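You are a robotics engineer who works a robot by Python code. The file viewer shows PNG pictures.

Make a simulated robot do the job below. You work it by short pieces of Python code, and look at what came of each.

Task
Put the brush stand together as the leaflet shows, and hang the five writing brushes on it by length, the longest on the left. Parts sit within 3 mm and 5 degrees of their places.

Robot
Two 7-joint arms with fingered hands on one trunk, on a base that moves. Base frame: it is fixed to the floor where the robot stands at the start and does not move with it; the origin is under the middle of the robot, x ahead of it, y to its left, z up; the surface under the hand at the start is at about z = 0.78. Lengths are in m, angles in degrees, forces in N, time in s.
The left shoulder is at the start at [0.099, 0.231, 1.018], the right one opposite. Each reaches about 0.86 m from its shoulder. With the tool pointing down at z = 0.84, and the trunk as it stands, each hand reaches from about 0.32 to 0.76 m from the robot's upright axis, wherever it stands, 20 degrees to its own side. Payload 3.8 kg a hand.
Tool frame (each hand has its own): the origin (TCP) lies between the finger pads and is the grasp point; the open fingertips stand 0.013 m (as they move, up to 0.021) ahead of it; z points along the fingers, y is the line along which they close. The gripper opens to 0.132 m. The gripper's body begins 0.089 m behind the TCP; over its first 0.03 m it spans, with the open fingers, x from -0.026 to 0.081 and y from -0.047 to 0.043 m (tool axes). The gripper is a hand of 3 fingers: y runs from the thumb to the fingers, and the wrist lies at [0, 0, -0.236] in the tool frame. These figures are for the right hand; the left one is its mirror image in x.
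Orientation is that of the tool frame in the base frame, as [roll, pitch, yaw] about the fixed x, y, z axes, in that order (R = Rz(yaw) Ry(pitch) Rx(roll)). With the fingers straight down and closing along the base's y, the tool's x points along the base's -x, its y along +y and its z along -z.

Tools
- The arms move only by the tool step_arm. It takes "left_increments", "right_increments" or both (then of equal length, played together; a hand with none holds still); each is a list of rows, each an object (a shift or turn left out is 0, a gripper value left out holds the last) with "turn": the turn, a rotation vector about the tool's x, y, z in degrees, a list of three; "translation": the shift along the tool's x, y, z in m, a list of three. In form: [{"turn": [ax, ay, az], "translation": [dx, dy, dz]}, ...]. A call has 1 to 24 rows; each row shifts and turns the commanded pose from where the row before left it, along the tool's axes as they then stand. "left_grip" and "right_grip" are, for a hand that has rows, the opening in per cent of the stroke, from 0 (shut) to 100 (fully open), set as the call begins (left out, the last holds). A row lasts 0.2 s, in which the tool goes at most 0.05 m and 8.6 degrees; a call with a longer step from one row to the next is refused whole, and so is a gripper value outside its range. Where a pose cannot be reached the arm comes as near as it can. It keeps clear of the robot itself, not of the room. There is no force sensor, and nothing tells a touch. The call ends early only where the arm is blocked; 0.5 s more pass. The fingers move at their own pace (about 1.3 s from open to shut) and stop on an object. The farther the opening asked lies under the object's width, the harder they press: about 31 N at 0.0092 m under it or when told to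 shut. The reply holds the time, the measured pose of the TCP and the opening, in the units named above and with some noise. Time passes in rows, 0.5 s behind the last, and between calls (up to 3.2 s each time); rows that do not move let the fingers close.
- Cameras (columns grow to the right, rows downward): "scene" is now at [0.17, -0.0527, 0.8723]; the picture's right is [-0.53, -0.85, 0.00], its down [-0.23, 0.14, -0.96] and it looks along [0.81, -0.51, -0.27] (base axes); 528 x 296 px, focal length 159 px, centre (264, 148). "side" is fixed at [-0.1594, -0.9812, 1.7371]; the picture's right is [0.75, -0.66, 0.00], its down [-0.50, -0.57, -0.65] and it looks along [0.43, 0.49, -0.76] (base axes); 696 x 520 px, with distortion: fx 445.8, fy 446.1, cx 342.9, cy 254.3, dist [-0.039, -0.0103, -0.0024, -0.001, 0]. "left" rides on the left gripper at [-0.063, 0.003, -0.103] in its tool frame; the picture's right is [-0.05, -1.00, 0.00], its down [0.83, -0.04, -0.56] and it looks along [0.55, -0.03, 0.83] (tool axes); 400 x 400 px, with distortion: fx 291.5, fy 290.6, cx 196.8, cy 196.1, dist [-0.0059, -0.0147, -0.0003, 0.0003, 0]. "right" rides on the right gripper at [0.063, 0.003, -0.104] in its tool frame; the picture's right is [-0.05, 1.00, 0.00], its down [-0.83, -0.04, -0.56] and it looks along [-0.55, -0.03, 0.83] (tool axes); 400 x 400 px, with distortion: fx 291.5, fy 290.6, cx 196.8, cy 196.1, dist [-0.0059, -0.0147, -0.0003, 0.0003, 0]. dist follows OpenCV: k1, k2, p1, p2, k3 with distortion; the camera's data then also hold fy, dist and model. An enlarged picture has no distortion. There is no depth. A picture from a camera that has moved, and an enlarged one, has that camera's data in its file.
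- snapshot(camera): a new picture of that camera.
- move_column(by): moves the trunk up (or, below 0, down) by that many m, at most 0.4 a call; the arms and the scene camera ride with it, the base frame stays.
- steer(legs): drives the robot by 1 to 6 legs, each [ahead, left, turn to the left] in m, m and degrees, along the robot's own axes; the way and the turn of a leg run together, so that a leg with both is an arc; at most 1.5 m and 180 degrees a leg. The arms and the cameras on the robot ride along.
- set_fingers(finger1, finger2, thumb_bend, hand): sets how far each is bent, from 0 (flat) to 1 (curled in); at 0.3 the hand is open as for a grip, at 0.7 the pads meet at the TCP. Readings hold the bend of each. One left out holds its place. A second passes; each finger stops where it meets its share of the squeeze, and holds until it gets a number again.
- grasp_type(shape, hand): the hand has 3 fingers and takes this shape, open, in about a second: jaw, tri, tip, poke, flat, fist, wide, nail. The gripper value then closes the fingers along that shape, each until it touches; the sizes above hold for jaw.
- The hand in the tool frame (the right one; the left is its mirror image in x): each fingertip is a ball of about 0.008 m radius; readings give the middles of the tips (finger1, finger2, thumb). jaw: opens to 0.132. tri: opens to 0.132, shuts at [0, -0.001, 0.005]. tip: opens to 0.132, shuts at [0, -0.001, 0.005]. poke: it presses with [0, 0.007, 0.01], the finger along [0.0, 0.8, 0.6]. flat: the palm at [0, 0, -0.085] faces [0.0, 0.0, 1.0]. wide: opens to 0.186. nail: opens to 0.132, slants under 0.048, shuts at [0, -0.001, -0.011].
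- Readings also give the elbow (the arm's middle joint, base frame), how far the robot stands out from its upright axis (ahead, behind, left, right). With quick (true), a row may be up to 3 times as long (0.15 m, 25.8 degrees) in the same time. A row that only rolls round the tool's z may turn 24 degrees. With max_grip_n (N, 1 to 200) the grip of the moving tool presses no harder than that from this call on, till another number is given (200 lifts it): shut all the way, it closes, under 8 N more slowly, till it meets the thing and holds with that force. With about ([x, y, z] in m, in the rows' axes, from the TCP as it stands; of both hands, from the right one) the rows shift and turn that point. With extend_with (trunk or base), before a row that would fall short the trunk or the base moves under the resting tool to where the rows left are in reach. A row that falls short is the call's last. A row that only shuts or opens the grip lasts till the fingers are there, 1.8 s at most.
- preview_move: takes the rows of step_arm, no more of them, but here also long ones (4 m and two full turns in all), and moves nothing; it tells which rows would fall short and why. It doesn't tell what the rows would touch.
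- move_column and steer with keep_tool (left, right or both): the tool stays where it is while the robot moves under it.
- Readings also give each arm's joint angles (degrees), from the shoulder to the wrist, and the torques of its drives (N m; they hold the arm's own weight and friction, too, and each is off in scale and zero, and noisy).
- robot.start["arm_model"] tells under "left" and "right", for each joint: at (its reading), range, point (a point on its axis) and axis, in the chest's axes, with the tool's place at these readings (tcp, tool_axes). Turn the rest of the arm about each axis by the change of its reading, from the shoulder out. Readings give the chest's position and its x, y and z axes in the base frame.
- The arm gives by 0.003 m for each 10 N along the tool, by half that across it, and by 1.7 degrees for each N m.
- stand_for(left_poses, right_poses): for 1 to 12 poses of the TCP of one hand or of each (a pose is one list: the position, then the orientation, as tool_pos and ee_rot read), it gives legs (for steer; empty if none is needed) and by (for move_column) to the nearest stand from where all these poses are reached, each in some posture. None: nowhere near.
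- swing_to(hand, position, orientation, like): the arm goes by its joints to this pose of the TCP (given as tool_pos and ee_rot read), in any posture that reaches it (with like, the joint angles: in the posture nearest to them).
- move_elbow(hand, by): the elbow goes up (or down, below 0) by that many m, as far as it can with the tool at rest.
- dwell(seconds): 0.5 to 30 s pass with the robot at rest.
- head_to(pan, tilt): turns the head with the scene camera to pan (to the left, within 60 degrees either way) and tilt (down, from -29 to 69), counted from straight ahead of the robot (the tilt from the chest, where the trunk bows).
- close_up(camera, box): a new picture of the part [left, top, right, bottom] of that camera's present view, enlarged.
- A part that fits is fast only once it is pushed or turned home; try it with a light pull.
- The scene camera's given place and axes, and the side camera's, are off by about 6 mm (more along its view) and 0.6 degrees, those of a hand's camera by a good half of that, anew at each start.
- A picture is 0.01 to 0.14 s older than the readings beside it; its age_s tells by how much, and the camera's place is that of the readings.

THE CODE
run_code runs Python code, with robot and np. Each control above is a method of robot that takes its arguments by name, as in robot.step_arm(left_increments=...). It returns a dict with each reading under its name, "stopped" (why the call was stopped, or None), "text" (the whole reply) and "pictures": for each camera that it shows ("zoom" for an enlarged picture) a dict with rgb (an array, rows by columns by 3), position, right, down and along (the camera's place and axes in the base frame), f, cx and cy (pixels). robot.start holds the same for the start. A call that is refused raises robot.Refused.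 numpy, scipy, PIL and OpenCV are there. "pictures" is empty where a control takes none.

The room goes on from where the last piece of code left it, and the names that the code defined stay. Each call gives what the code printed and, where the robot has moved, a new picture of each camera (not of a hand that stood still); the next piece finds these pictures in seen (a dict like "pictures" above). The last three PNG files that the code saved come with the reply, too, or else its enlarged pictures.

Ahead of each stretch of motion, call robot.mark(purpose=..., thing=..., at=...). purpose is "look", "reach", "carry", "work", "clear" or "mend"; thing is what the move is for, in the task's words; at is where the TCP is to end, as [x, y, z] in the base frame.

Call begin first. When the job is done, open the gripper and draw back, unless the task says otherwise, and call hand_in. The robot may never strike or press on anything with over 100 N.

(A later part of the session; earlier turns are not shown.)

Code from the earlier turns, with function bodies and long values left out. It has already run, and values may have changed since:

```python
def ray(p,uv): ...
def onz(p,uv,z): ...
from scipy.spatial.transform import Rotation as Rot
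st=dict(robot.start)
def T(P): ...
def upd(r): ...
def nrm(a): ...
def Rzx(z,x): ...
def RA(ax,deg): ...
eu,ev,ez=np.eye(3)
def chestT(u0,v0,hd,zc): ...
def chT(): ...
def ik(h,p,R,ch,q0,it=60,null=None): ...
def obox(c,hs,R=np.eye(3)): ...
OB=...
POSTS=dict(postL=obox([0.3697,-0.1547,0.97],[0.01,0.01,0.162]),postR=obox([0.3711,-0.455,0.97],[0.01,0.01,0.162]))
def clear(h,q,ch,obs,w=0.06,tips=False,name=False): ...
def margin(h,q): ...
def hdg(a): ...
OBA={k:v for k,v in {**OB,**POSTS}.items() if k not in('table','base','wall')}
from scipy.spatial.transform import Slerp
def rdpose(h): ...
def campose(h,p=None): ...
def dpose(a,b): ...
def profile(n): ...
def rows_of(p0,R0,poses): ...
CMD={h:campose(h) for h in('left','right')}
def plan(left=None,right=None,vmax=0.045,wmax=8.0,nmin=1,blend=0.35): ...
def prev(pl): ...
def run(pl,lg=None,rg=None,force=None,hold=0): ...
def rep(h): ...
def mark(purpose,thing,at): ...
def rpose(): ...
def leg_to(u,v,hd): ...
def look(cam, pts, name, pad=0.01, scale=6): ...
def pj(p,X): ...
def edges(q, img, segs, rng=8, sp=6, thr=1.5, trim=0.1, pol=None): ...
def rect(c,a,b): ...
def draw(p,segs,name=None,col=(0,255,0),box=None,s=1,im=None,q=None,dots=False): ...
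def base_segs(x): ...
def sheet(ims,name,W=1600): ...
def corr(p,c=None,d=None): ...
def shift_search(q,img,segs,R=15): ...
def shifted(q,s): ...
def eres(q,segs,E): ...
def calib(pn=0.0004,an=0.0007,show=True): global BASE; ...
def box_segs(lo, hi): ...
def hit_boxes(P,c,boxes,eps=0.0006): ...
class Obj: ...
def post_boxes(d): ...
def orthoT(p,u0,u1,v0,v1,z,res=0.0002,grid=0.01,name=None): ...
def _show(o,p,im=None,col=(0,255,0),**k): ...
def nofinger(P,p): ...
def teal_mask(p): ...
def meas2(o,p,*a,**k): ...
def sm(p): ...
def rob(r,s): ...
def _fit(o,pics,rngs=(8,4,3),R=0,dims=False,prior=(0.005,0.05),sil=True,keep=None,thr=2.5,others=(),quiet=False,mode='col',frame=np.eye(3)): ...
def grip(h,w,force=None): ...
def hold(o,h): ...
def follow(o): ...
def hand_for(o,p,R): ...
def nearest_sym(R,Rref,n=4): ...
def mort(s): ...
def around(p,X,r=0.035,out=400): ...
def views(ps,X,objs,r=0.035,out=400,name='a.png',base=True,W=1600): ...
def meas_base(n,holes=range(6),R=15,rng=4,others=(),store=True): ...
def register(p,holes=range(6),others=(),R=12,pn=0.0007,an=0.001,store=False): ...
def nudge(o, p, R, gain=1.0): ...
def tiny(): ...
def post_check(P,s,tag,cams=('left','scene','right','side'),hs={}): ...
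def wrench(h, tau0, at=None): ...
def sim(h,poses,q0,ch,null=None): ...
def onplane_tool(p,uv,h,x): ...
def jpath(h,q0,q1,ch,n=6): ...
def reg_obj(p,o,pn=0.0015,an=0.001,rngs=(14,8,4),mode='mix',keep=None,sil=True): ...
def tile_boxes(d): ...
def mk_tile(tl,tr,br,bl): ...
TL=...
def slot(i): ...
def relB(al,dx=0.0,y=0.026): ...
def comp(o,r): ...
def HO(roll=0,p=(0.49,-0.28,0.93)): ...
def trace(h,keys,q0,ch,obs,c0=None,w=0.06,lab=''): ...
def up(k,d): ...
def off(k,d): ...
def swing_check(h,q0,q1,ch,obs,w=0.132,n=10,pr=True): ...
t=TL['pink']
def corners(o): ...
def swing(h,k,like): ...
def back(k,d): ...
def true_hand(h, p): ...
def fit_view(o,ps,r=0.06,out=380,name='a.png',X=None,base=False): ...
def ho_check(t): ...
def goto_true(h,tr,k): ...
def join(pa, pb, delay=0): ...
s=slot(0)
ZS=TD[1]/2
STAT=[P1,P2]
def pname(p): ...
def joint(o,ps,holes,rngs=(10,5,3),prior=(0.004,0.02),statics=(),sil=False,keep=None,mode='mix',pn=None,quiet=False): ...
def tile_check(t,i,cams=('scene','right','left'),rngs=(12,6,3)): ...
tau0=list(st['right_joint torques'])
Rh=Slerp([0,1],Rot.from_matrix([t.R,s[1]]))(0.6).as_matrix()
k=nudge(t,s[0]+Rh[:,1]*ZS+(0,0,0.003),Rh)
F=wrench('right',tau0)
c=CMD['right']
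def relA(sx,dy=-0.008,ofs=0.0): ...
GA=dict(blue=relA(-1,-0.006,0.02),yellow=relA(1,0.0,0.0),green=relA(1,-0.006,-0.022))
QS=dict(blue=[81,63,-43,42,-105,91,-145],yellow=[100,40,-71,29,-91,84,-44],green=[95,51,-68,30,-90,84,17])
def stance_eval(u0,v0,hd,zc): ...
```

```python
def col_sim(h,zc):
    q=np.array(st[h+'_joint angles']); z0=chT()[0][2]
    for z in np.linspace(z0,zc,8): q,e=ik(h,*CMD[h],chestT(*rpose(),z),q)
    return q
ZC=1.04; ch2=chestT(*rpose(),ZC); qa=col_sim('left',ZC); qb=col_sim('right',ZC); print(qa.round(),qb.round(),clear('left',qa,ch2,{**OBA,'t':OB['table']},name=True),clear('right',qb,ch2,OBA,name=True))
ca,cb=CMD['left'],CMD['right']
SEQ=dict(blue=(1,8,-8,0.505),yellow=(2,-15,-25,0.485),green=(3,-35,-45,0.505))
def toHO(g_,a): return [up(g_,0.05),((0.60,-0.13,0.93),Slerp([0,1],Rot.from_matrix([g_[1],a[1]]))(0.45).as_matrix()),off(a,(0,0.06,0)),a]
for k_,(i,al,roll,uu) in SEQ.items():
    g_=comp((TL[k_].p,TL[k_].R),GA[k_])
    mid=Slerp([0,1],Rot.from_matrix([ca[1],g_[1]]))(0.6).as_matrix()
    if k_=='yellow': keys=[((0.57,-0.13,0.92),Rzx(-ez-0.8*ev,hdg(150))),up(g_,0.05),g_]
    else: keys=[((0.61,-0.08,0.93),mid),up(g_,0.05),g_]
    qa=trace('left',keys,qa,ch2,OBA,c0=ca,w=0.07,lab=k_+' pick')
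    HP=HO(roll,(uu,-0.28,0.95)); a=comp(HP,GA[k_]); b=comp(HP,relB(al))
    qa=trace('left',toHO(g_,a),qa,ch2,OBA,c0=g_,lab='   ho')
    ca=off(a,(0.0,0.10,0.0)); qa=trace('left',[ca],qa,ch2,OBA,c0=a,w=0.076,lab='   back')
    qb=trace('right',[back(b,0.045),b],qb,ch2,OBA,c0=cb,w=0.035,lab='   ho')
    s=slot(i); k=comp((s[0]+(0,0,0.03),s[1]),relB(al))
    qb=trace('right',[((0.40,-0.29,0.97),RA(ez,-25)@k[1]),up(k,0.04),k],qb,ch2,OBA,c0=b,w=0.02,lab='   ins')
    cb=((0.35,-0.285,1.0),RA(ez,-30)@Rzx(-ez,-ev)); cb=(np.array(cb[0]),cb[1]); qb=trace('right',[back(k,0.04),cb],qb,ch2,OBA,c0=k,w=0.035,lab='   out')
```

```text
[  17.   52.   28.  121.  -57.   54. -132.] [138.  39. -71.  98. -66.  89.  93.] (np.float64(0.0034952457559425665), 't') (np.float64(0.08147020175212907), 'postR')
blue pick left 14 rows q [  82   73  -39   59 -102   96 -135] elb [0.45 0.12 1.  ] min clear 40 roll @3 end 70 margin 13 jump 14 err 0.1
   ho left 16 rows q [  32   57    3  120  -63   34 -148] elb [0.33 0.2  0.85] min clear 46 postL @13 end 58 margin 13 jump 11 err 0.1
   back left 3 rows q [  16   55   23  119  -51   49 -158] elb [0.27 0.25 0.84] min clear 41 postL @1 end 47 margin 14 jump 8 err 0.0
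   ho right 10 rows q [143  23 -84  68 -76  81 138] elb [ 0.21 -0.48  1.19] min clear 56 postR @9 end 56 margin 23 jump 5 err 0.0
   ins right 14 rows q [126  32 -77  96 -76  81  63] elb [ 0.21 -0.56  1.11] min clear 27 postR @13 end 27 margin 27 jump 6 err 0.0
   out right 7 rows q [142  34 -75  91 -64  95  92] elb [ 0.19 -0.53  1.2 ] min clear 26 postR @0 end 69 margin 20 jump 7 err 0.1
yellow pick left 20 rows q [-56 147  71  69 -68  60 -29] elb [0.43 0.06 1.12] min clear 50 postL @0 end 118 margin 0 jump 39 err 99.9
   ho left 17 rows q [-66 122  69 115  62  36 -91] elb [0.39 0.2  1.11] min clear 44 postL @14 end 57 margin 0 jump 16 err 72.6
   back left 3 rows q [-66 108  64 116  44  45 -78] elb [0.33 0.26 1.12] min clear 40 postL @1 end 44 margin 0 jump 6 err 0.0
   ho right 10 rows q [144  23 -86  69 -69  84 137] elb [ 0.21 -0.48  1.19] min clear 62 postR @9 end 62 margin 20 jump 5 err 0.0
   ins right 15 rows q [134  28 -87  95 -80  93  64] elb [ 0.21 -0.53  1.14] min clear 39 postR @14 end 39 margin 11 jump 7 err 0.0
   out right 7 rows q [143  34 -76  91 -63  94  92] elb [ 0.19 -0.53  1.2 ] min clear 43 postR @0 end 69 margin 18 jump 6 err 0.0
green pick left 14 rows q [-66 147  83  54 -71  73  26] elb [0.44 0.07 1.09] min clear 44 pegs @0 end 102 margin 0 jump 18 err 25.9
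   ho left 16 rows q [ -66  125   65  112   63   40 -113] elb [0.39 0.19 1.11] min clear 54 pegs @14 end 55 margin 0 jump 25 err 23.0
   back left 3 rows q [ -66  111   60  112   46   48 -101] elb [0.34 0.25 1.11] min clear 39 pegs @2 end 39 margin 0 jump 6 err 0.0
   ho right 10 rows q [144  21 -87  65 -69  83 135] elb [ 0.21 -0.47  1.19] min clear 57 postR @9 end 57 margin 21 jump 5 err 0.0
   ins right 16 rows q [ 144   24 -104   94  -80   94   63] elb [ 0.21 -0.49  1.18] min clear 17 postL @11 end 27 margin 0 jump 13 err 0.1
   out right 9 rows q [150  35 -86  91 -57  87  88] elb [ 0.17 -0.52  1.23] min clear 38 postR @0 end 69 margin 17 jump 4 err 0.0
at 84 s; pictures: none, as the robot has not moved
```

```python
OB.update(flange=obox([0.42,0.27,0.80],[0.042,0.042,0.02]),flange2=obox([0.685,0.207,0.80],[0.042,0.042,0.02]),rollers=obox([0.40,0.375,0.80],[0.13,0.06,0.02]),plate=obox([0.405,0.63,0.80],[0.14,0.18,0.02]))
OBA={k:v for k,v in {**OB,**POSTS}.items() if k not in('table','base','wall')}
def slp(R0,R1,t): return Slerp([0,1],Rot.from_matrix([R0,R1]))(t).as_matrix()
def toHO(g_,a): return [up(g_,0.05),((0.62,-0.15,a[0][2]-0.02),slp(g_[1],a[1],0.5)),off(a,(0.01,0.05,0)),a]
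def toPick(ca,g_): return [((0.63,-0.12,0.93),slp(ca[1],g_[1],0.5)),up(g_,0.05),g_]
def seq(u0,v0,hd,zc,zh=0.97,pr=True):
    q_={h:np.array(st[h+'_joint angles']) for h in CMD}; r0=np.r_[rpose(),chT()[0][2]]
    for f in np.linspace(0,1,8):
        ch2=chestT(*(r0+(np.array([u0,v0,hd,zc])-r0)*f))
        for h in q_: q_[h],e=ik(h,*CMD[h],ch2,q_[h])
    qa,qb=q_['left'],q_['right']; ca,cb=CMD['left'],CMD['right']; print((u0,v0,hd,zc,zh),qa.round(),clear('left',qa,ch2,OBA,name=True),qb.round())
    for k_,(i,al,roll,uu) in SEQ.items():
        g_=comp((TL[k_].p,TL[k_].R),GA[k_])
        qa=trace('left',toPick(ca,g_),qa,ch2,OBA,c0=ca,w=0.07,lab=k_+' pick')
        HP=HO(roll,(uu,-0.29,zh)); a=comp(HP,GA[k_]); b=comp(HP,relB(al))
        qa=trace('left',toHO(g_,a),qa,ch2,OBA,c0=g_,lab='   ho')
        ca=off(a,(0.03,0.08,0.0)); qa=trace('left',[ca],qa,ch2,OBA,c0=a,w=0.076,lab='   back')
        s=slot(i); k=comp((s[0]+(0,0,0.03),s[1]),relB(al))
        qb=trace('right',[back(b,0.045),b],qb,ch2,OBA,c0=cb,w=0.035,lab='   B ho')
        qb=trace('right',[((0.40,-0.30,0.97),RA(ez,-25)@k[1]),up(k,0.04),k],qb,ch2,OBA,c0=b,w=0.02,lab='   ins')
        cb=(np.array((0.35,-0.285,1.0)),RA(ez,-30)@Rzx(-ez,-ev)); qb=sim('right',[back(k,0.04),cb],qb,ch2)[0][-1]
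seq(0.015,-0.135,-35,1.125)
```

```text
(0.015, -0.135, -35, 1.125, 0.97) [  -2.   39.   22.  124.  -64.   51. -142.] (np.float64(0.03916559434787377), 'rollers') [122.  38. -77. 107. -72.  78.  90.]
blue pick left 14 rows q [  52   72  -32   73 -103   88 -125] elb [0.48 0.17 1.05] min clear 32 roll @3 end 57 margin 20 jump 7 err 0.1
   ho left 16 rows q [  15   43    0  123  -78   34 -150] elb [0.33 0.2  0.88] min clear 27 flange @15 end 27 margin 16 jump 8 err 0.1
   back left 3 rows q [   6   43   14  119  -62   46 -162] elb [0.3  0.23 0.88] min clear 34 flange @0 end 48 margin 10 jump 6 err 0.0
   B ho right 10 rows q [128  23 -87  78 -79  72 138] elb [ 0.21 -0.48  1.25] min clear 73 postL @3 end 87 margin 33 jump 6 err 0.0
   ins right 14 rows q [111  27 -85  99 -82  71  58] elb [ 0.2  -0.54  1.16] min clear 34 postR @13 end 34 margin 37 jump 7 err 0.0
yellow pick left 19 rows q [  78   45  -45   52 -113   91  -31] elb [ 0.51 -0.02  1.04] min clear 51 roll @3 end 62 margin 15 jump 18 err 0.1
   ho left 17 rows q [ 15  43   1 124 -80  35  16] elb [0.33 0.2  0.88] min clear 18 roll @8 end 27 margin 18 jump 7 err 0.0
   back left 3 rows q [  7  43  15 120 -63  47   4] elb [0.3  0.23 0.88] min clear 33 flange @0 end 47 margin 21 jump 7 err 0.0
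   B ho right 10 rows q [130  23 -88  79 -73  75 137] elb [ 0.2  -0.48  1.26] min clear 68 postL @0 end 93 margin 31 jump 6 err 0.0
   ins right 15 rows q [119  23 -94  98 -87  82  63] elb [ 0.21 -0.51  1.2 ] min clear 47 postR @14 end 47 margin 22 jump 7 err 0.0
green pick left 14 rows q [  67   62  -42   65 -106   89   36] elb [0.51 0.09 1.05] min clear 30 roll @2 end 112 margin 21 jump 10 err 0.1
   ho left 16 rows q [ 15  45  -3 120 -72  32 -12] elb [0.34 0.21 0.89] min clear 28 flange @15 end 28 margin 22 jump 9 err 0.1
   back left 3 rows q [  7  45  12 116 -58  45 -23] elb [0.31 0.24 0.89] min clear 34 flange @0 end 48 margin 25 jump 6 err 0.0
   B ho right 10 rows q [129  21 -88  75 -73  75 135] elb [ 0.21 -0.47  1.25] min clear 68 postL @0 end 87 margin 31 jump 5 err 0.0
   ins right 16 rows q [ 123   19 -104   96  -93   90   66] elb [ 0.22 -0.48  1.21] min clear 21 postL @11 end 27 margin 8 jump 10 err 0.0
at 84 s; pictures: none, as the robot has not moved
```

```python
import io,contextlib,re
VH=[-0.32]
def seq(u0,v0,hd,zc,zh=0.97):
    q_={h:np.array(st[h+'_joint angles']) for h in CMD}; r0=np.r_[rpose(),chT()[0][2]]
    for f in np.linspace(0,1,8):
        ch2=chestT(*(r0+(np.array([u0,v0,hd,zc])-r0)*f))
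        for h in q_: q_[h],e=ik(h,*CMD[h],ch2,q_[h])
    qa,qb=q_['left'],q_['right']; ca,cb=CMD['left'],CMD['right']; buf=io.StringIO()
    with contextlib.redirect_stdout(buf):
      for k_,(i,al,roll,uu) in SEQ.items():
        g_=comp((TL[k_].p,TL[k_].R),GA[k_])
        qa=trace('left',toPick(ca,g_),qa,ch2,OBA,c0=ca,w=0.07,lab=k_+' pick')
        HP=HO(roll,(uu,VH[0],zh)); a=comp(HP,GA[k_]); b=comp(HP,relB(al))
        qa=trace('left',toHO(g_,a),qa,ch2,OBA,c0=g_,lab='   ho')
        ca=off(a,(0.03,0.07,0.0)); qa=trace('left',[ca],qa,ch2,OBA,c0=a,w=0.076,lab='   back')
        s=slot(i); k=comp((s[0]+(0,0,0.03),s[1]),relB(al))
        qb=trace('right',[back(b,0.045),b],qb,ch2,OBA,c0=cb,w=0.035,lab='   B ho')
        qb=trace('right',[((0.43,-0.31,0.98),RA(ez,-20)@k[1]),up(k,0.04),k],qb,ch2,OBA,c0=b,w=0.02,lab='   ins')
        cb=(np.array((0.35,-0.30,1.02)),RA(ez,-30)@Rzx(-ez,-ev)); qb=sim('right',[back(k,0.04),cb],qb,ch2)[0][-1]
    print((u0,v0,hd,zc,zh),' | '.join('%s%s m%s j%s%s'%(m[0],m[1],m[2],m[3],' ERR' if float(m[4])>1 else '') for m in re.findall(r'min clear (-?\d+) (\w+) .*margin (-?\d+) jump (\d+) err (\S+)',buf.getvalue())))
def toHO(g_,a): return [up(g_,0.05),((0.63,-0.20,a[0][2]-0.02),slp(g_[1],a[1],0.5)),off(a,(0.01,0.04,0)),a]
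def toPick(ca,g_): return [((0.63,-0.17,0.96),slp(ca[1],g_[1],0.5)),up(g_,0.05),g_]
for s_ in [(0.015,-0.17,-35,1.125,1.0),(0.02,-0.16,-35,1.15,1.0),(0.0,-0.16,-37,1.125,1.0),(0.035,-0.15,-36,1.165,1.0)]: seq(*s_)
```

```text
(0.015, -0.17, -35, 1.125, 1.0) 54roll m21 j8 | 45flange m18 j8 | 46flange m16 j7 | 77postR m35 j5 | 28postR m35 j7 | 54leaf m17 j18 | 32roll m17 j7 | 52flange m18 j7 | 75postR m29 j5 | 40postR m20 j10 | 55roll m22 j9 | 52flange m20 j9 | 51flange m22 j6 | 74postR m30 j5 | 27postR m7 j14
(0.02, -0.16, -35, 1.15, 1.0) 56roll m23 j8 | 53roll m20 j9 | 57flange m13 j6 | 77postR m35 j5 | 31postR m38 j7 | 54leaf m18 j18 | 43roll m17 j6 | 65flange m21 j6 | 75postR m32 j5 | 46postR m22 j9 | 43roll m20 j8 | 43roll m20 j10 | 60flange m25 j5 | 74postR m32 j5 | 27postR m9 j13
(0.0, -0.16, -37, 1.125, 1.0) 55roll m23 j8 | 47flange m20 j8 | 48flange m15 j6 | 77postR m36 j5 | 37postR m34 j7 | 54leaf m19 j18 | 37roll m19 j7 | 55flange m20 j6 | 75postR m29 j5 | 50postR m19 j11 | 57roll m23 j10 | 54flange m22 j8 | 53flange m24 j5 | 74postR m29 j5 | 27postR m6 j15
(0.035, -0.15, -36, 1.165, 1.0) 52roll m22 j8 | 47roll m19 j10 | 59flange m12 j7 | 77postR m34 j5 | 32postR m38 j7 | 49roll m16 j20 | 49roll m15 j6 | 68postL m21 j5 | 75postR m34 j5 | 47postR m24 j9 | 29roll m17 j8 | 28roll m17 j10 | 72flange m24 j5 | 74postR m34 j5 | 27postR m12 j12
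at 84 s; pictures: none, as the robot has not moved
```

```python
seq(0.028,-0.162,-36,1.164,1.0)
t=TL['blue']; g=comp((t.p,t.R),GA['blue'])
mark('reach','the blue tile',g[0])
r=upd(robot.steer(legs=[leg_to(0.028,-0.162,-36)],keep_tool='both')); print(rpose(),chT()[0])
for h in('left','right'): rep(h); CMD[h]=campose(h)
print(trace('left',toPick(CMD['left'],g),st['left_joint angles'],chT(),OBA,w=0.07))
```

```text
(0.028, -0.162, -36, 1.164, 1.0) 59roll m24 j8 | 57roll m18 j10 | 66flange m11 j6 | 77postR m35 j5 | 32postR m38 j7 | 54leaf m16 j19 | 48roll m17 j6 | 68postL m21 j5 | 75postR m34 j5 | 47postR m24 j9 | 41roll m19 j8 | 42roll m20 j10 | 73postL m25 j5 | 74postR m34 j5 | 27postR m11 j13
(np.float64(0.02791489598224051), np.float64(-0.16499748053319088), -36.3) [ 0.0287 -0.1637  1.1644]
left at [ 0.486  -0.1621  0.9534] err [-1.5 -2.9 -1.8] [-0.1  -0.01 -0.16] w 0.0748 q [ -10   33   22  120  -61   57 -152] elb [0.227 0.225 0.91 ]
right at [ 0.3469 -0.2856  0.9991] err [-3.1 -0.6 -0.9] [ 0.04 -0.06 -0.39] w 0.0347 q [117  32 -81 108 -76  72  94] elb [ 0.177 -0.568  1.272]
 left 14 rows q [  42   71  -30   72 -105   84 -127] elb [0.47 0.16 1.07] min clear 60 roll @3 end 83 margin 24 jump 8 err 0.1
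[  41.5016   70.6421  -29.5532   71.9535 -104.5625   83.5152 -127.2907]
at 86 s; pictures: scene, side
```

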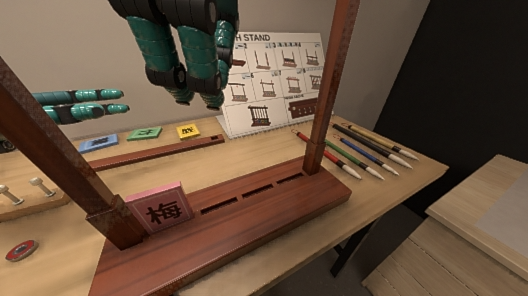

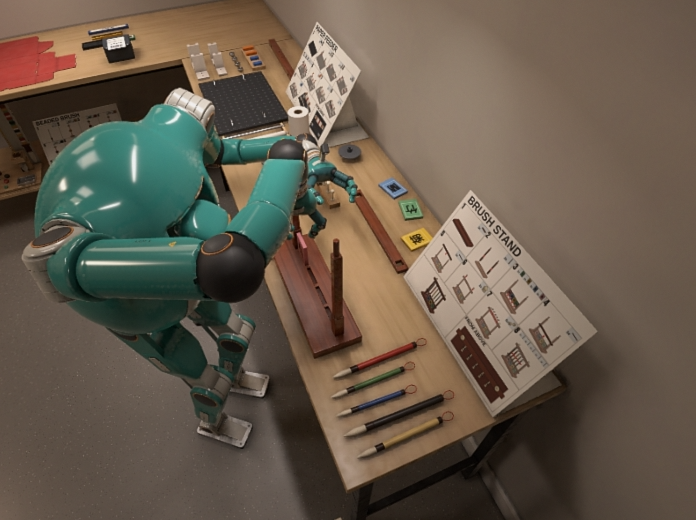

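```python
def bends(yf,yt): return dict(finger1=0.3+(0.074-yf)/0.165,finger2=0.3+(0.074-yf)/0.165,thumb_bend=0.3+(0.075+yt)/0.165)
def fingers(h,**k):
    r=upd(robot.set_fingers(hand=h,**{a:float(b) for a,b in k.items()})); print('tips',st[h+'_fingertips'],'w',st[h+'_gripper_width'],st[h+'_bend'])
def tile_look(t,name='a.png',rngs=(16,8,4),free=False):
    Lp=look('left',corners(t),'Lp',0.02,scale=3)
    t.fit([Lp],rngs=rngs,sil=False,prior=((0.005,0.005,0.003),(0.03,0.03,0.05) if free else (0.002,0.002,0.05))); t.show(Lp,s=0.5,name=name); return Lp
ks=toPick(CMD['left'],g); pl=plan(left=[ks[0],up(g,0.08),up(g,0.028)],vmax=0.04,wmax=7.5)
if prev(pl):
    run(pl); fingers('left',**bends(0.062,-0.024)); tile_look(t)
```

```text
15 rows: every row is in reach
left at [ 0.7176 -0.0119  0.8249] err [-0.9  0.   1.4] [-0.17  0.04 -0.03] w 0.0748 q [  42   73  -28   74 -103   86 -127] elb [0.473 0.161 1.087]
tips [[-0.0118, 0.0624, 0.0055], [0.0125, 0.0624, 0.0043], [-0.0004, -0.0254, 0.0041]] w 0.0739 [0.37, 0.37, 0.6]
p [ 0.7398 -0.0117  0.786 ] moved [0.4 1.7 0.8] [-0.   -0.    0.09] n,med [(60, 0.18)]
at 90 s; pictures: scene, left, side, a.png
```

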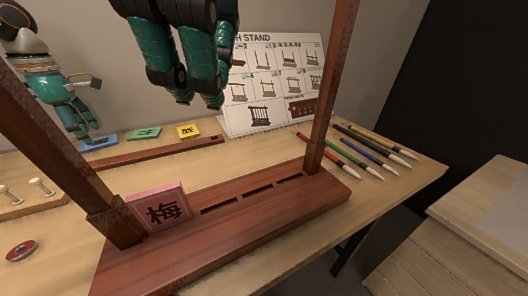

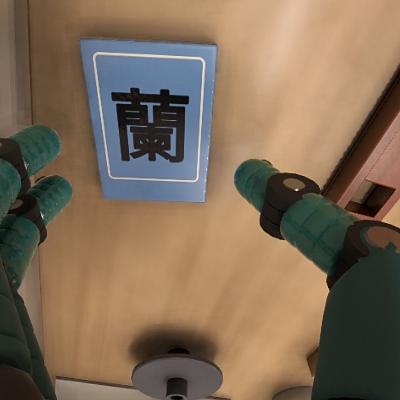

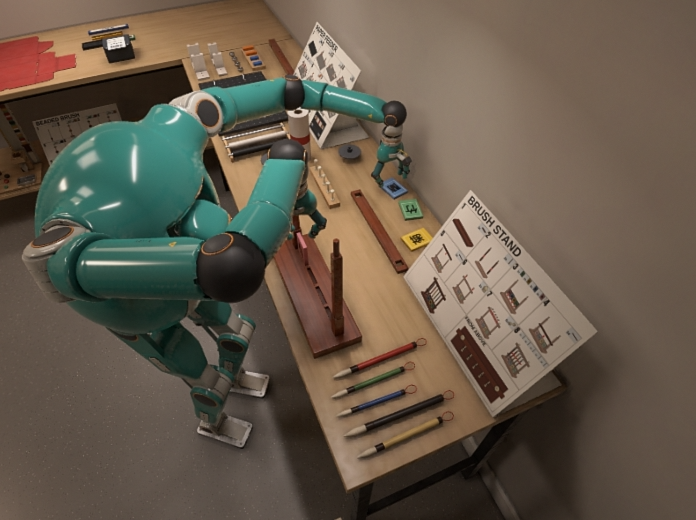

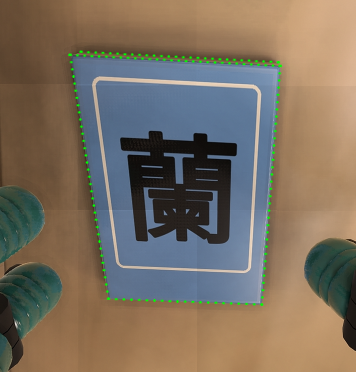

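```python
pl_=dict(seen['left'],cam='left'); print('wall',T(onz(corr(pl_),np.array((31.,100)),0.781)),T(onz(corr(pl_),np.array((39.,280)),0.781)))
def land(t,rel):
    g=comp((t.p,t.R),rel); g=(g[0],Rzx(-ez,g[1][:,0])); e=campose('left')[0]-CMD['left'][0]; tau0=list(st['left_joint torques'])
    run(plan(left=[up(g,0.012),g],vmax=0.014),hold=1); print(wrench('left',tau0),'rel z',campose('left')[0][2]-t.p[2]); return tau0
tau0=land(t,GA['blue'])
```

```text
wall [ 0.8009 -0.0089  0.781 ] [0.7999 0.1276 0.781 ]
left at [ 0.7183 -0.0097  0.7967] err [-0.6  0.6  0.4] [-0.17  0.01 -0.16] w 0.0739 q [  41   71  -30   72 -104   83 -128] elb [0.475 0.158 1.075]
(array([ 0.9,  0.2, -0.3]), array([-0.03,  0.3 , -0.  ])) rel z 0.010704187124223274
at 91 s; pictures: scene, left, side
```

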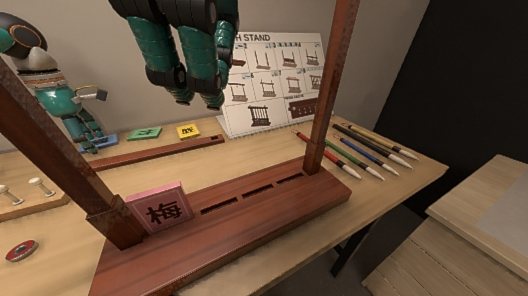

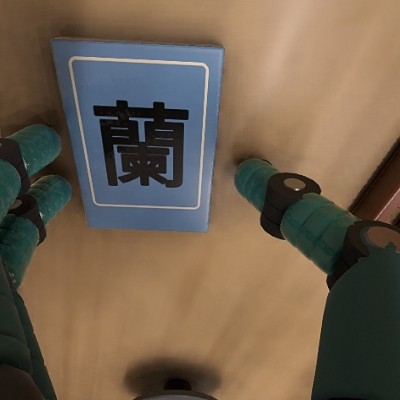

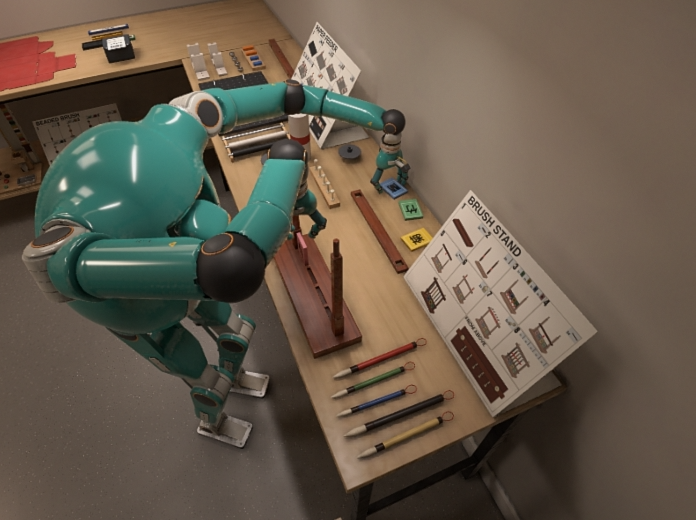

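```python
run(plan(left=up(CMD['left'],-0.0015),vmax=0.004),force=20,hold=1); print(wrench('left',tau0))
fingers('left',**bends(0.040,0.0)); print(wrench('left',tau0))
tile_look(t,free=True); hold(t,'left'); print(t.rel)
```

```text
left at [ 0.7183 -0.0097  0.7962] err [-0.6  0.5  1.4] [-0.19 -0.02 -0.12] w 0.0724 q [  41   71  -30   72 -104   83 -128] elb [0.475 0.158 1.075]
(array([-0.2,  0.6,  0.8]), array([-0.16,  0.01,  0.03]))
tips [[-0.0123, 0.0537, 0.0061], [0.0125, 0.0541, 0.0074], [0.0003, -0.0161, 0.0046]] w 0.0553 [0.42, 0.42, 0.67]
(array([0.4, 0.5, 3.2]), array([-0.07, -0.05,  0.08]))
p [ 0.7389 -0.0132  0.7853] moved [-0.8 -1.5 -0.8] [ 0.1  -0.73 -0.32] n,med [(72, 0.39)] 
(array([-0.0072,  0.0197,  0.0117]), array([[ 0.0022, -1.    , -0.0025],
       [-0.9999, -0.0022, -0.0144],
       [ 0.0144,  0.0025, -0.9999]]))
at 93 s; pictures: scene, left, side, a.png
```

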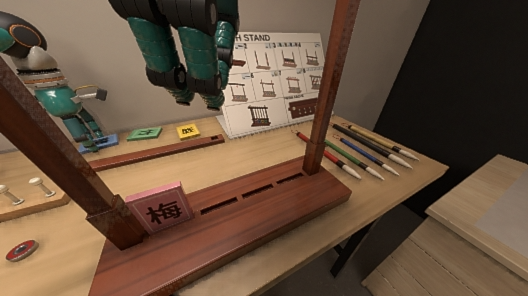

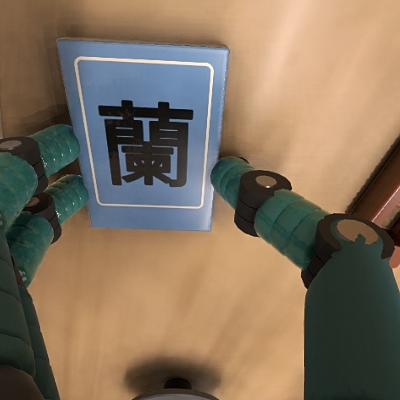

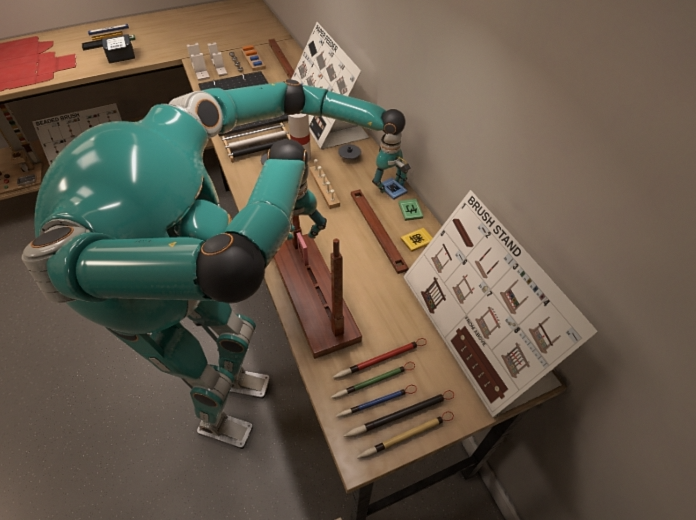

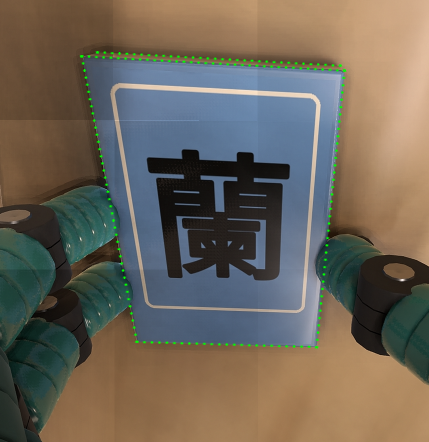

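```python
def lift_check(t,d=0.025):
    r0=t.rel; run(plan(left=up(CMD['left'],d),vmax=0.012)); follow(t); tile_look(t,free=True,rngs=(10,5,3)); hold(t,'left')
    e=np.linalg.norm(t.rel[0]-r0[0]); print('slip %.1f'%(e*1000),st['left_gripper_width']); return e<0.002 and st['left_gripper_width']>0.05
def to_handover(t,key):
    i,al,roll,uu=SEQ[key]; HP=HO(roll,(uu,-0.32,1.0)); a=hand_for(t,*HP); b=comp(HP,relB(al,y=0.025)); c=CMD['left']
    kl=[up(c,0.04)]+toHO(c,a)[1:]; kr=[(b[0]+(-0.06,0,0.05),b[1]),back(b,0.045)]
    trace('left',kl,st['left_joint angles'],chT(),OBA); trace('right',kr+[b],st['right_joint angles'],chT(),OBA,w=0.035)
    pl=plan(left=kl,right=kr,vmax=0.04,wmax=7.5)
    if prev(pl): run(pl,rg=0.034,hold=2); return True
mark('carry','the blue tile',(0.49,-0.31,1.0))
if lift_check(t) and to_handover(t,'blue'):
    ps=ho_check(t); hb=true_hand('right',ps[1]); print('tile in right hand',hb[1].T@(t.p-hb[0]),(hb[1].T@t.R).round(3))
```

```text
left at [ 0.7205 -0.0099  0.8195] err [ 1.5  0.3 -0.3] [-0.2  -0.02 -0.18] w 0.027 q [  42   73  -29   74 -103   85 -127] elb [0.474 0.16  1.085]
p [ 0.7416 -0.0117  0.8085] moved [0.3 1.  0.7] [ 0.35 -0.06 -0.17] n,med [(36, 0.14)] 
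slip 1.2 0.027
at 94 s; pictures: scene, left, side, a.png
```

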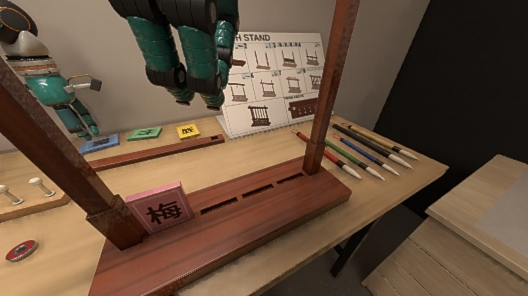

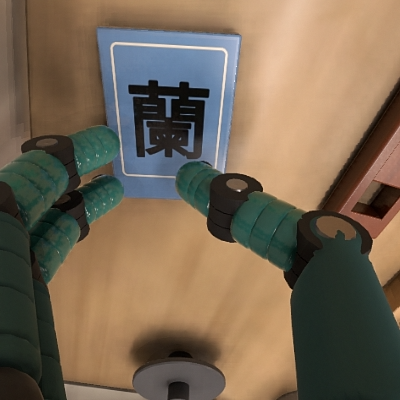

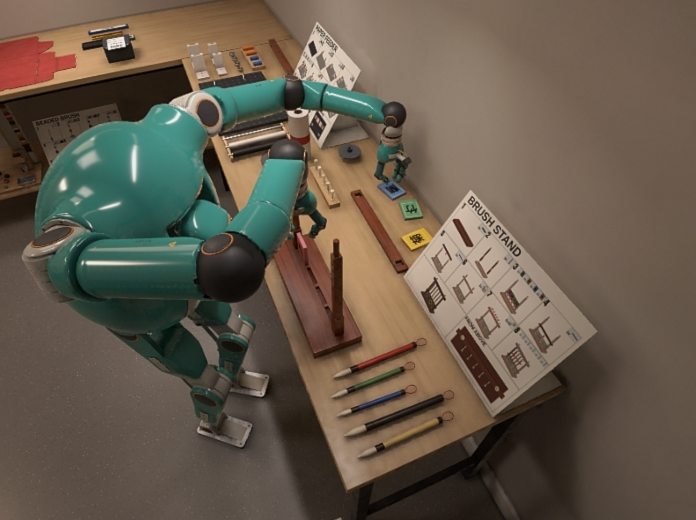

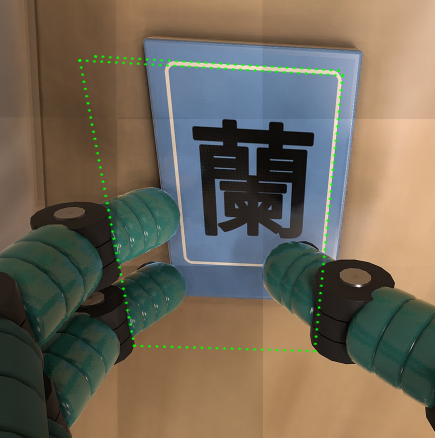

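```python
mark('mend','the blue tile',(0.725,-0.012,0.795))
t.h=None; t.p=np.array([0.726,-0.014,0.7853]); t.R=Rzx(ez,t.R[:,0]*(1,1,0))
grip('left',0.074)
Sb=look('side',corners(t),'Sb',0.03); Lp=look('left',corners(t),'Lp',0.03,scale=3)
t.fit([Lp],rngs=(30,16,8,4),R=40,sil=False,prior=((0.01,0.01,0.002),(0.002,0.002,0.1)))
sheet([t.show(Lp,s=0.5),t.show(Sb)],'a.png'); print(np.degrees(np.arctan2(t.R[1,1],t.R[0,1])))
pl_=dict(robot.snapshot(camera='left')['pictures']['left'],cam='left')
```

```text
left at [ 0.7204 -0.0098  0.8192] err [ 1.5  0.4 -0.6] [-0.19  0.   -0.18] w 0.0727 q [  42   73  -29   74 -103   85 -127] elb [0.474 0.16  1.085]
   tips [[-0.0116, 0.0457, 0.005], [0.012, 0.045, 0.0048], [-0.0004, -0.0455, 0.0045]]
p [ 0.7318 -0.01    0.7745] moved [  5.8   4.  -10.8] [-0.03 -0.    0.03] n,med [(74, 0.77)] 
-77.63696177521325
at 95 s; pictures: scene, left, side, a.png
```

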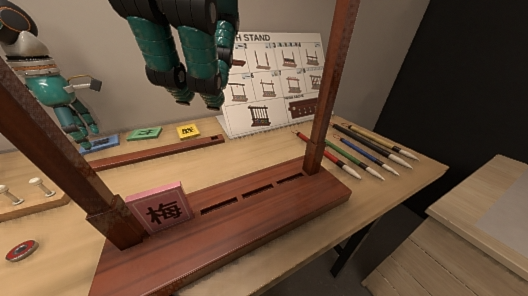

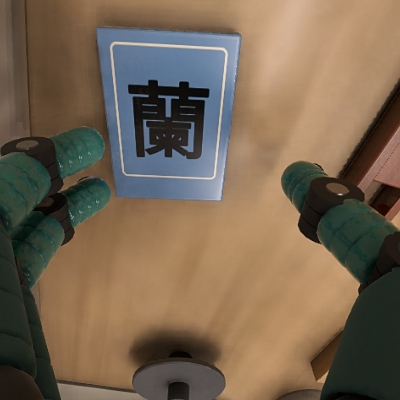

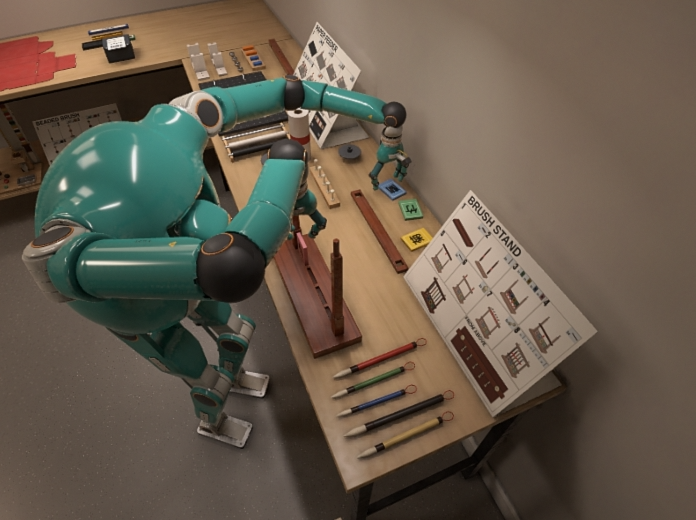

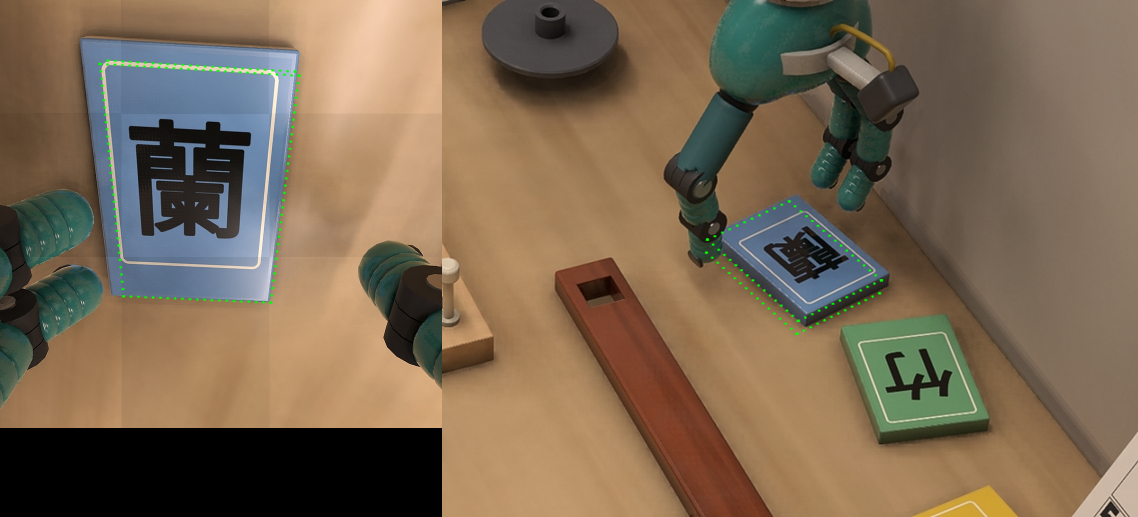

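```python
def tile_from(t,p,uv,z=0.7903):
    P=T(onz(corr(p),np.array(uv,float),z)); upv=nrm((P[0]+P[1]-P[2]-P[3])*(1,1,0)); t.p=P.mean(0)-(0,0,0.0047); t.R=np.array([np.cross(upv,ez),upv,ez]).T
tile_from(t,pl_,[(96,30),(240,36),(222,200),(118,195)])
t.fit([Lp],rngs=(6,4,3),sil=False,prior=((0.005,0.005,0.002),(0.002,0.002,0.1))); t.show(Lp,s=0.4,name='a.png')
print(onplane_tool(pl_,(40,145),'left',-0.0205),onplane_tool(pl_,(336,188),'left',-0.009))
c=campose('left')
for nm,uv in [('f pip',(435,108)),('f dip',(433,152)),('th pip',(263,187)),('th dip',(264,226))]:
    x={'f':-0.0215,'t':-0.0095}[nm[0]]; q=corr(Sb); o=c[1].T@(T(q['position'])-c[0]); d=c[1].T@T(ray(q,np.array(uv,float))); print(nm,o+d*(x-o[0])/d[0])
```

```text
p [ 0.7353 -0.0165  0.7847] moved [ 0.2  0.5 -0.9] [-0.01 -0.   -0.64] n,med [(61, 0.21)] 
[-0.0205  0.0489 -0.0179] [-0.009  -0.0474 -0.0171]
f pip [-0.0215  0.0415 -0.0609]
f dip [-0.0215  0.044  -0.0311]
th pip [-0.0095 -0.0608 -0.0487]
th dip [-0.0095 -0.0584 -0.0218]
at 95 s; pictures: a.png
```

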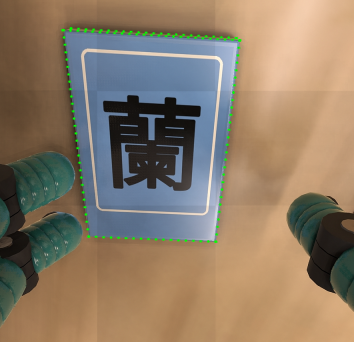

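```python
def land(t,rel,phi=-1.5,z=0.0098):
    g=comp((t.p,t.R),rel); g=(np.r_[g[0][:2],t.p[2]+z],Rzx(-ez,g[1][:,0])@RA(eu,phi)); tau0=list(st['left_joint torques'])
    run(plan(left=[up(g,0.012),g],vmax=0.014),hold=1); print(wrench('left',tau0),'rel z',campose('left')[0][2]-t.p[2]); return tau0
t.p[2]=0.7852
tau0=land(t,relA(-1,-0.006,0.003))
grip('left',0,force=20); print(wrench('left',tau0))
t.p[0]-=0.002; tile_look(t,free=True,rngs=(8,5,3)); hold(t,'left'); print(t.rel)
```

```text
left at [ 0.7298 -0.0105  0.7956] err [-1.2  0.7  0.6] [-0.17  0.33  0.2 ] w 0.0729 q [  43   70  -31   69 -105   82 -129] elb [0.479 0.149 1.071]
(array([ 0.1, -0.5, -0.5]), array([ 0.15, -0.09,  0.03])) rel z 0.010359996665363025
left at [ 0.7301 -0.0101  0.7951] err [-0.9  1.2  0.1] [-0.2   0.44  0.17] w 0.0532 q [  43   70  -31   70 -105   82 -129] elb [0.479 0.149 1.071]
   tips [[-0.0122, 0.0328, 0.0051], [0.0122, 0.0329, 0.0048], [-0.0003, -0.036, 0.0043]]
(array([-1.3, -0.4,  1.9]), array([-0.01,  0.1 , -0.01]))
p [ 0.7318 -0.0159  0.785 ] moved [-1.5  0.6 -0.2] [0.16 0.   0.44] n,med [(54, 0.21)] 
(array([-0.006 ,  0.0002,  0.01  ]), array([[-0.0047, -1.    , -0.0043],
       [-0.9998,  0.0046,  0.0173],
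       [-0.0173,  0.0044, -0.9998]]))
at 98 s; pictures: scene, left, side, a.png
```

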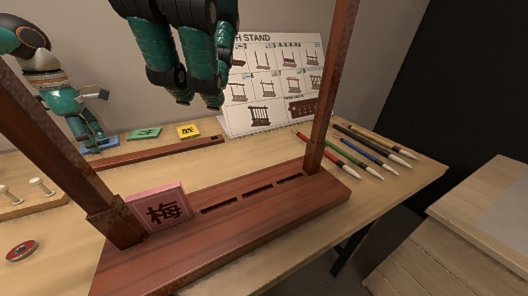

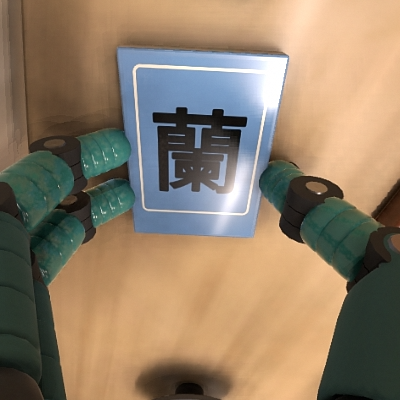

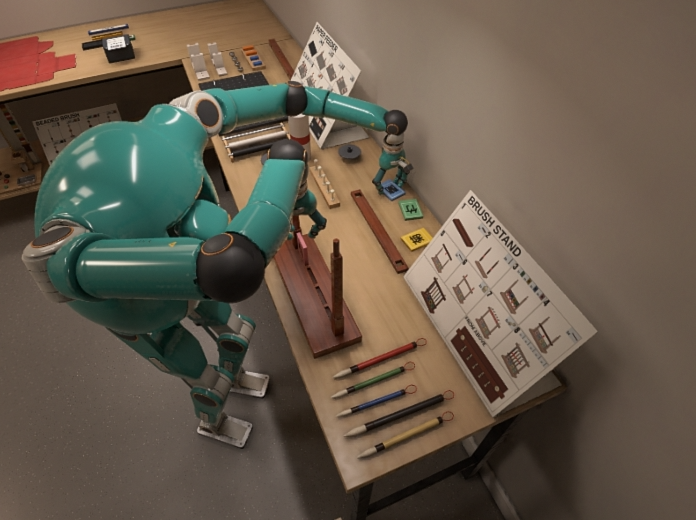

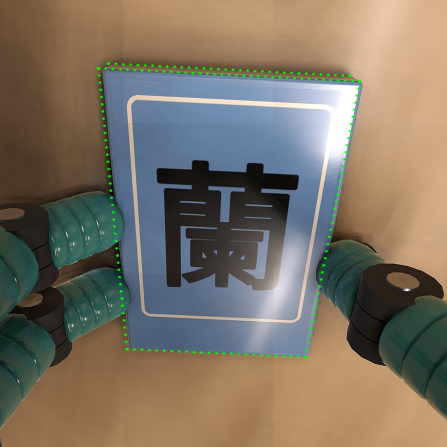

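```python
SEQ=dict(blue=(1,8,-8,0.487),yellow=(2,-15,-25,0.487),green=(3,-35,-45,0.487))
mark('carry','the blue tile',(0.49,-0.31,1.0))
if lift_check(t) and to_handover(t,'blue'):
    ps=ho_check(t); hb=true_hand('right',ps[1]); print('tile in right hand',hb[1].T@(t.p-hb[0]),(hb[1].T@t.R).round(3))
```

```text
left at [ 0.732  -0.0103  0.8204] err [0.9 0.9 0.4] [-0.1   0.29  0.13] w 0.0528 q [  43   72  -28   72 -105   85 -128] elb [0.478 0.151 1.083]
p [ 0.7331 -0.0162  0.8102] moved [-0.6 -0.1 -0.2] [0.45 0.29 0.02] n,med [(72, 0.22)] 
slip 0.6 0.0528
 left 15 rows q [  10   38   -1  123  -81   35 -150] elb [0.33 0.16 0.9 ] min clear 58 roll @8 end 63 margin 17 jump 10 err 0.1
 right 11 rows q [124  24 -87  84 -80  70 140] elb [ 0.2  -0.52  1.29] min clear 76 postR @7 end 97 margin 26 jump 10 err 0.0
16 rows: every row is in reach
left at [ 0.4887 -0.3091  0.9938] err [ 0.6  0.7 -0.2] [-0.21  0.17 -0.18] w 0.0527 q [  10   37    0  122  -82   36 -150] elb [0.32  0.161 0.897]
right at [ 0.4711 -0.3218  1.0743] err [ 1.4 -1.8  1.5] [-0.1   0.11  0.05] w 0.0347 q [126  26 -84  85 -77  74 139] elb [ 0.188 -0.519  1.315]
p [ 0.4874 -0.3193  1.0007] moved [-0.2 -0.   0.8] [1.01 0.1  0.04] n,med [(55, 0.7), (77, 2.0), (81, 1.33)] 
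cam shift [ 3.5967 -1.3747 -3.1042] [-0. -0. -0.] 63 1.1319537843119511
tile in right hand [0.0071 0.004  0.0713] [[ 0.99  -0.142 -0.008]
 [ 0.005 -0.015  1.   ]
 [-0.142 -0.99  -0.014]]
at 102 s; pictures: scene, right, left, side, a.png
```

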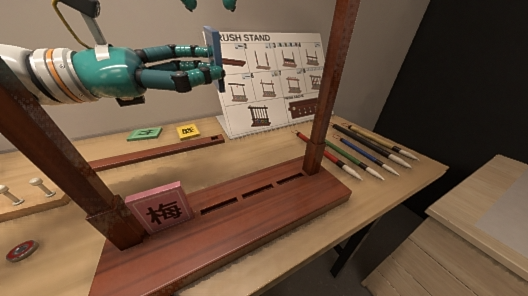

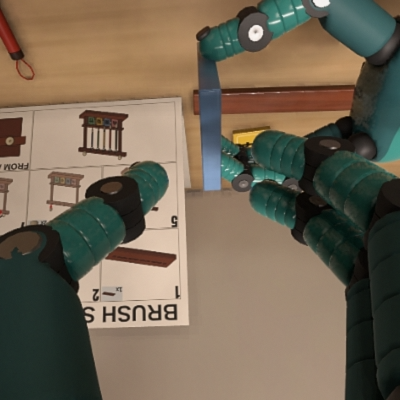

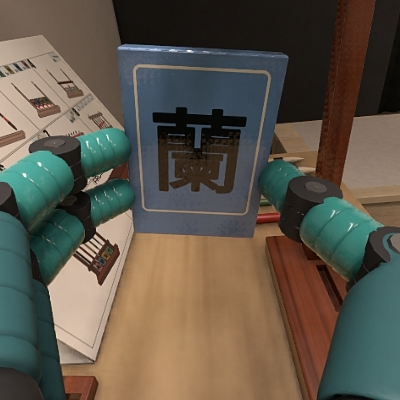

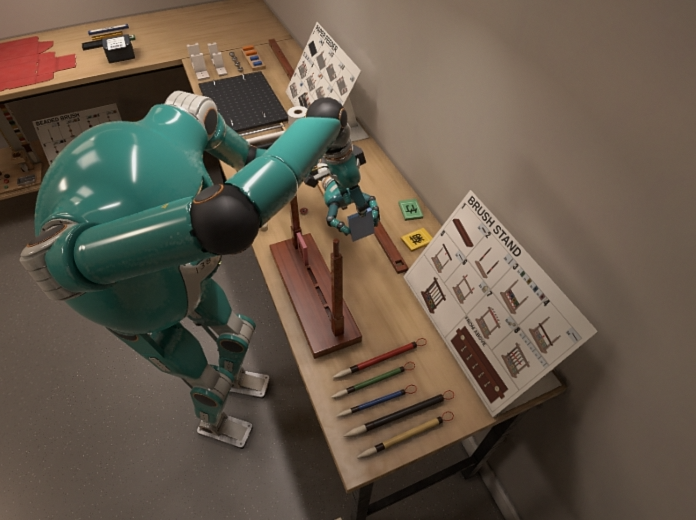

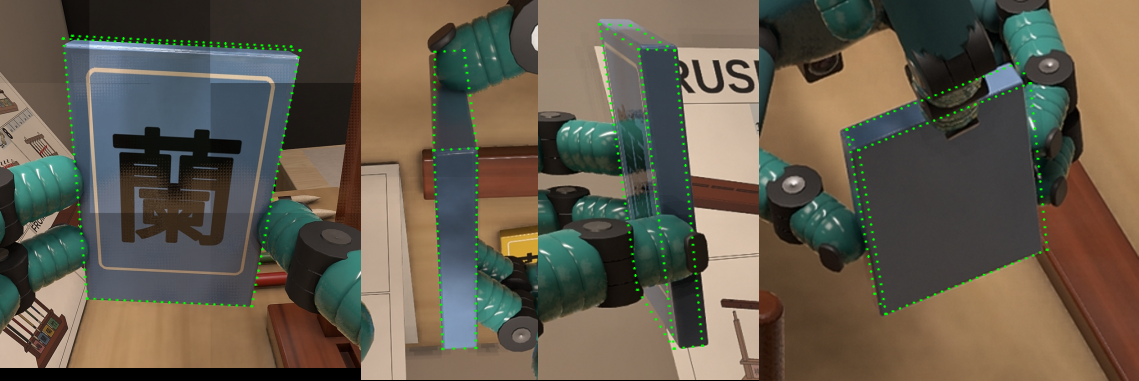

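```python
def take(t,key,hb):
    i,al,roll,uu=SEQ[key]; k=comp((t.p,t.R),relB(al,y=0.025)); k=goto_true('right',hb,(k[0]-k[1][:,1]*0.001,k[1]))
    mark('reach','the %s tile'%key,k[0]); tauL=list(st['left_joint torques'])
    run(plan(right=[back(k,0.028),k],vmax=0.02),hold=1)
    grip('right',0,force=25); print(wrench('left',tauL),st['left_gripper_width'])
    assert 0.004<st['right_gripper_width']<0.010 and st['left_gripper_width']>0.05
    follow(t); p0=t.p.copy(); mark('clear','the %s tile'%key,CMD['left'][0]+(0,0.1,0))
    grip('left',0.078)
    c=campose('right'); r=relB(al,y=0.025); t.h='right'; t.rel=(-r[1].T@r[0]+(0,0.001,0),r[1].T); follow(t)
    pr=look('right',corners(t),'rih',0.02,scale=3); t.fit([pr],rngs=(16,8,4),prior=(0.003,0.01),sil=False); hold(t,'right'); print(t.rel); t.show(pr,s=0.5,name='a.png')
def to_slot(t,key,kl=None,lg=None):
    i=SEQ[key][0]; s=slot(i); k=hand_for(t,s[0]+(0,0,ZS+0.012),s[1]); kv=(np.array((0.43,-0.31,1.0)),RA(ez,-20)@k[1]); kr=[kv,up(k,0.04),k]
    trace('right',kr,st['right_joint angles'],chT(),OBA,w=0.02)
    kl=[off(CMD['left'],(0.02,0.06,0))]+(kl or []); trace('left',kl,st['left_joint angles'],chT(),OBA,w=0.09)
    pl=join(plan(left=kl,vmax=0.04,wmax=7.5),plan(right=kr,vmax=0.035,wmax=7.5),3)
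    if prev(pl): mark('carry','the %s tile'%key,k[0]); run(pl,hold=2,lg=lg); return True
take(t,'blue',hb)
GA['green']=relA(-1,0.0,0.018); tg=TL['green']; g=comp((tg.p,tg.R),GA['green']); print(g[0])
kl=[toPick(CMD['left'],g)[0],up(g,0.08),up(g,0.028)]
print(trace('left',[off(CMD['left'],(0.02,0.06,0))]+kl,st['left_joint angles'],chT(),OBA,w=0.09))
```

```text
right at [ 0.4778 -0.3184  1.0335] err [ 0.1 -0.9  1.7] [-0.13 -0.1   0.11] w 0.0347 q [123  24 -86  85 -80  70 141] elb [ 0.196 -0.524  1.293]
right at [ 0.4778 -0.3183  1.0336] err [ 0.1 -0.8  1.7] [-0.13 -0.11  0.12] w 0.0057 q [123  24 -86  85 -80  70 141] elb [ 0.196 -0.524  1.293]
   tips [[0.0119, 0.0096, 0.0062], [-0.0122, 0.0111, 0.0047], [0.0, -0.0123, 0.0039]]
(array([-0.4,  1.6, -0. ]), array([0.03, 0.06, 0.06])) 0.0527
left at [ 0.4888 -0.3087  0.9938] err [ 0.7  1.1 -0.1] [-0.16  0.17 -0.18] w 0.0767 q [  10   37    0  122  -82   36 -150] elb [0.32  0.161 0.897]
   tips [[-0.0117, 0.0461, 0.0057], [0.0122, 0.0459, 0.0049], [-0.0004, -0.0482, 0.0039]]
p [ 0.4845 -0.3168  1.0024] moved [ 2.   0.1 -1. ] [-1.65 -0.02  0.31] n,med [(109, 1.51)] 
(array([0.0019, 0.0011, 0.0313]), array([[ 0.9903, -0.1386,  0.0131],
       [-0.0093,  0.0278,  0.9996],
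       [-0.1389, -0.99  ,  0.0263]]))
[ 0.7276 -0.1202  0.7964]
 left 16 rows q [  58   62  -39   66 -107   89 -145] elb [0.5  0.08 1.08] min clear 56 roll @4 end 135 margin 14 jump 7 err 0.1
[  58.0419   61.7951  -38.5006   66.2896 -107.4442   88.6527 -145.3725]
at 106 s; pictures: scene, right, left, side, a.png
```

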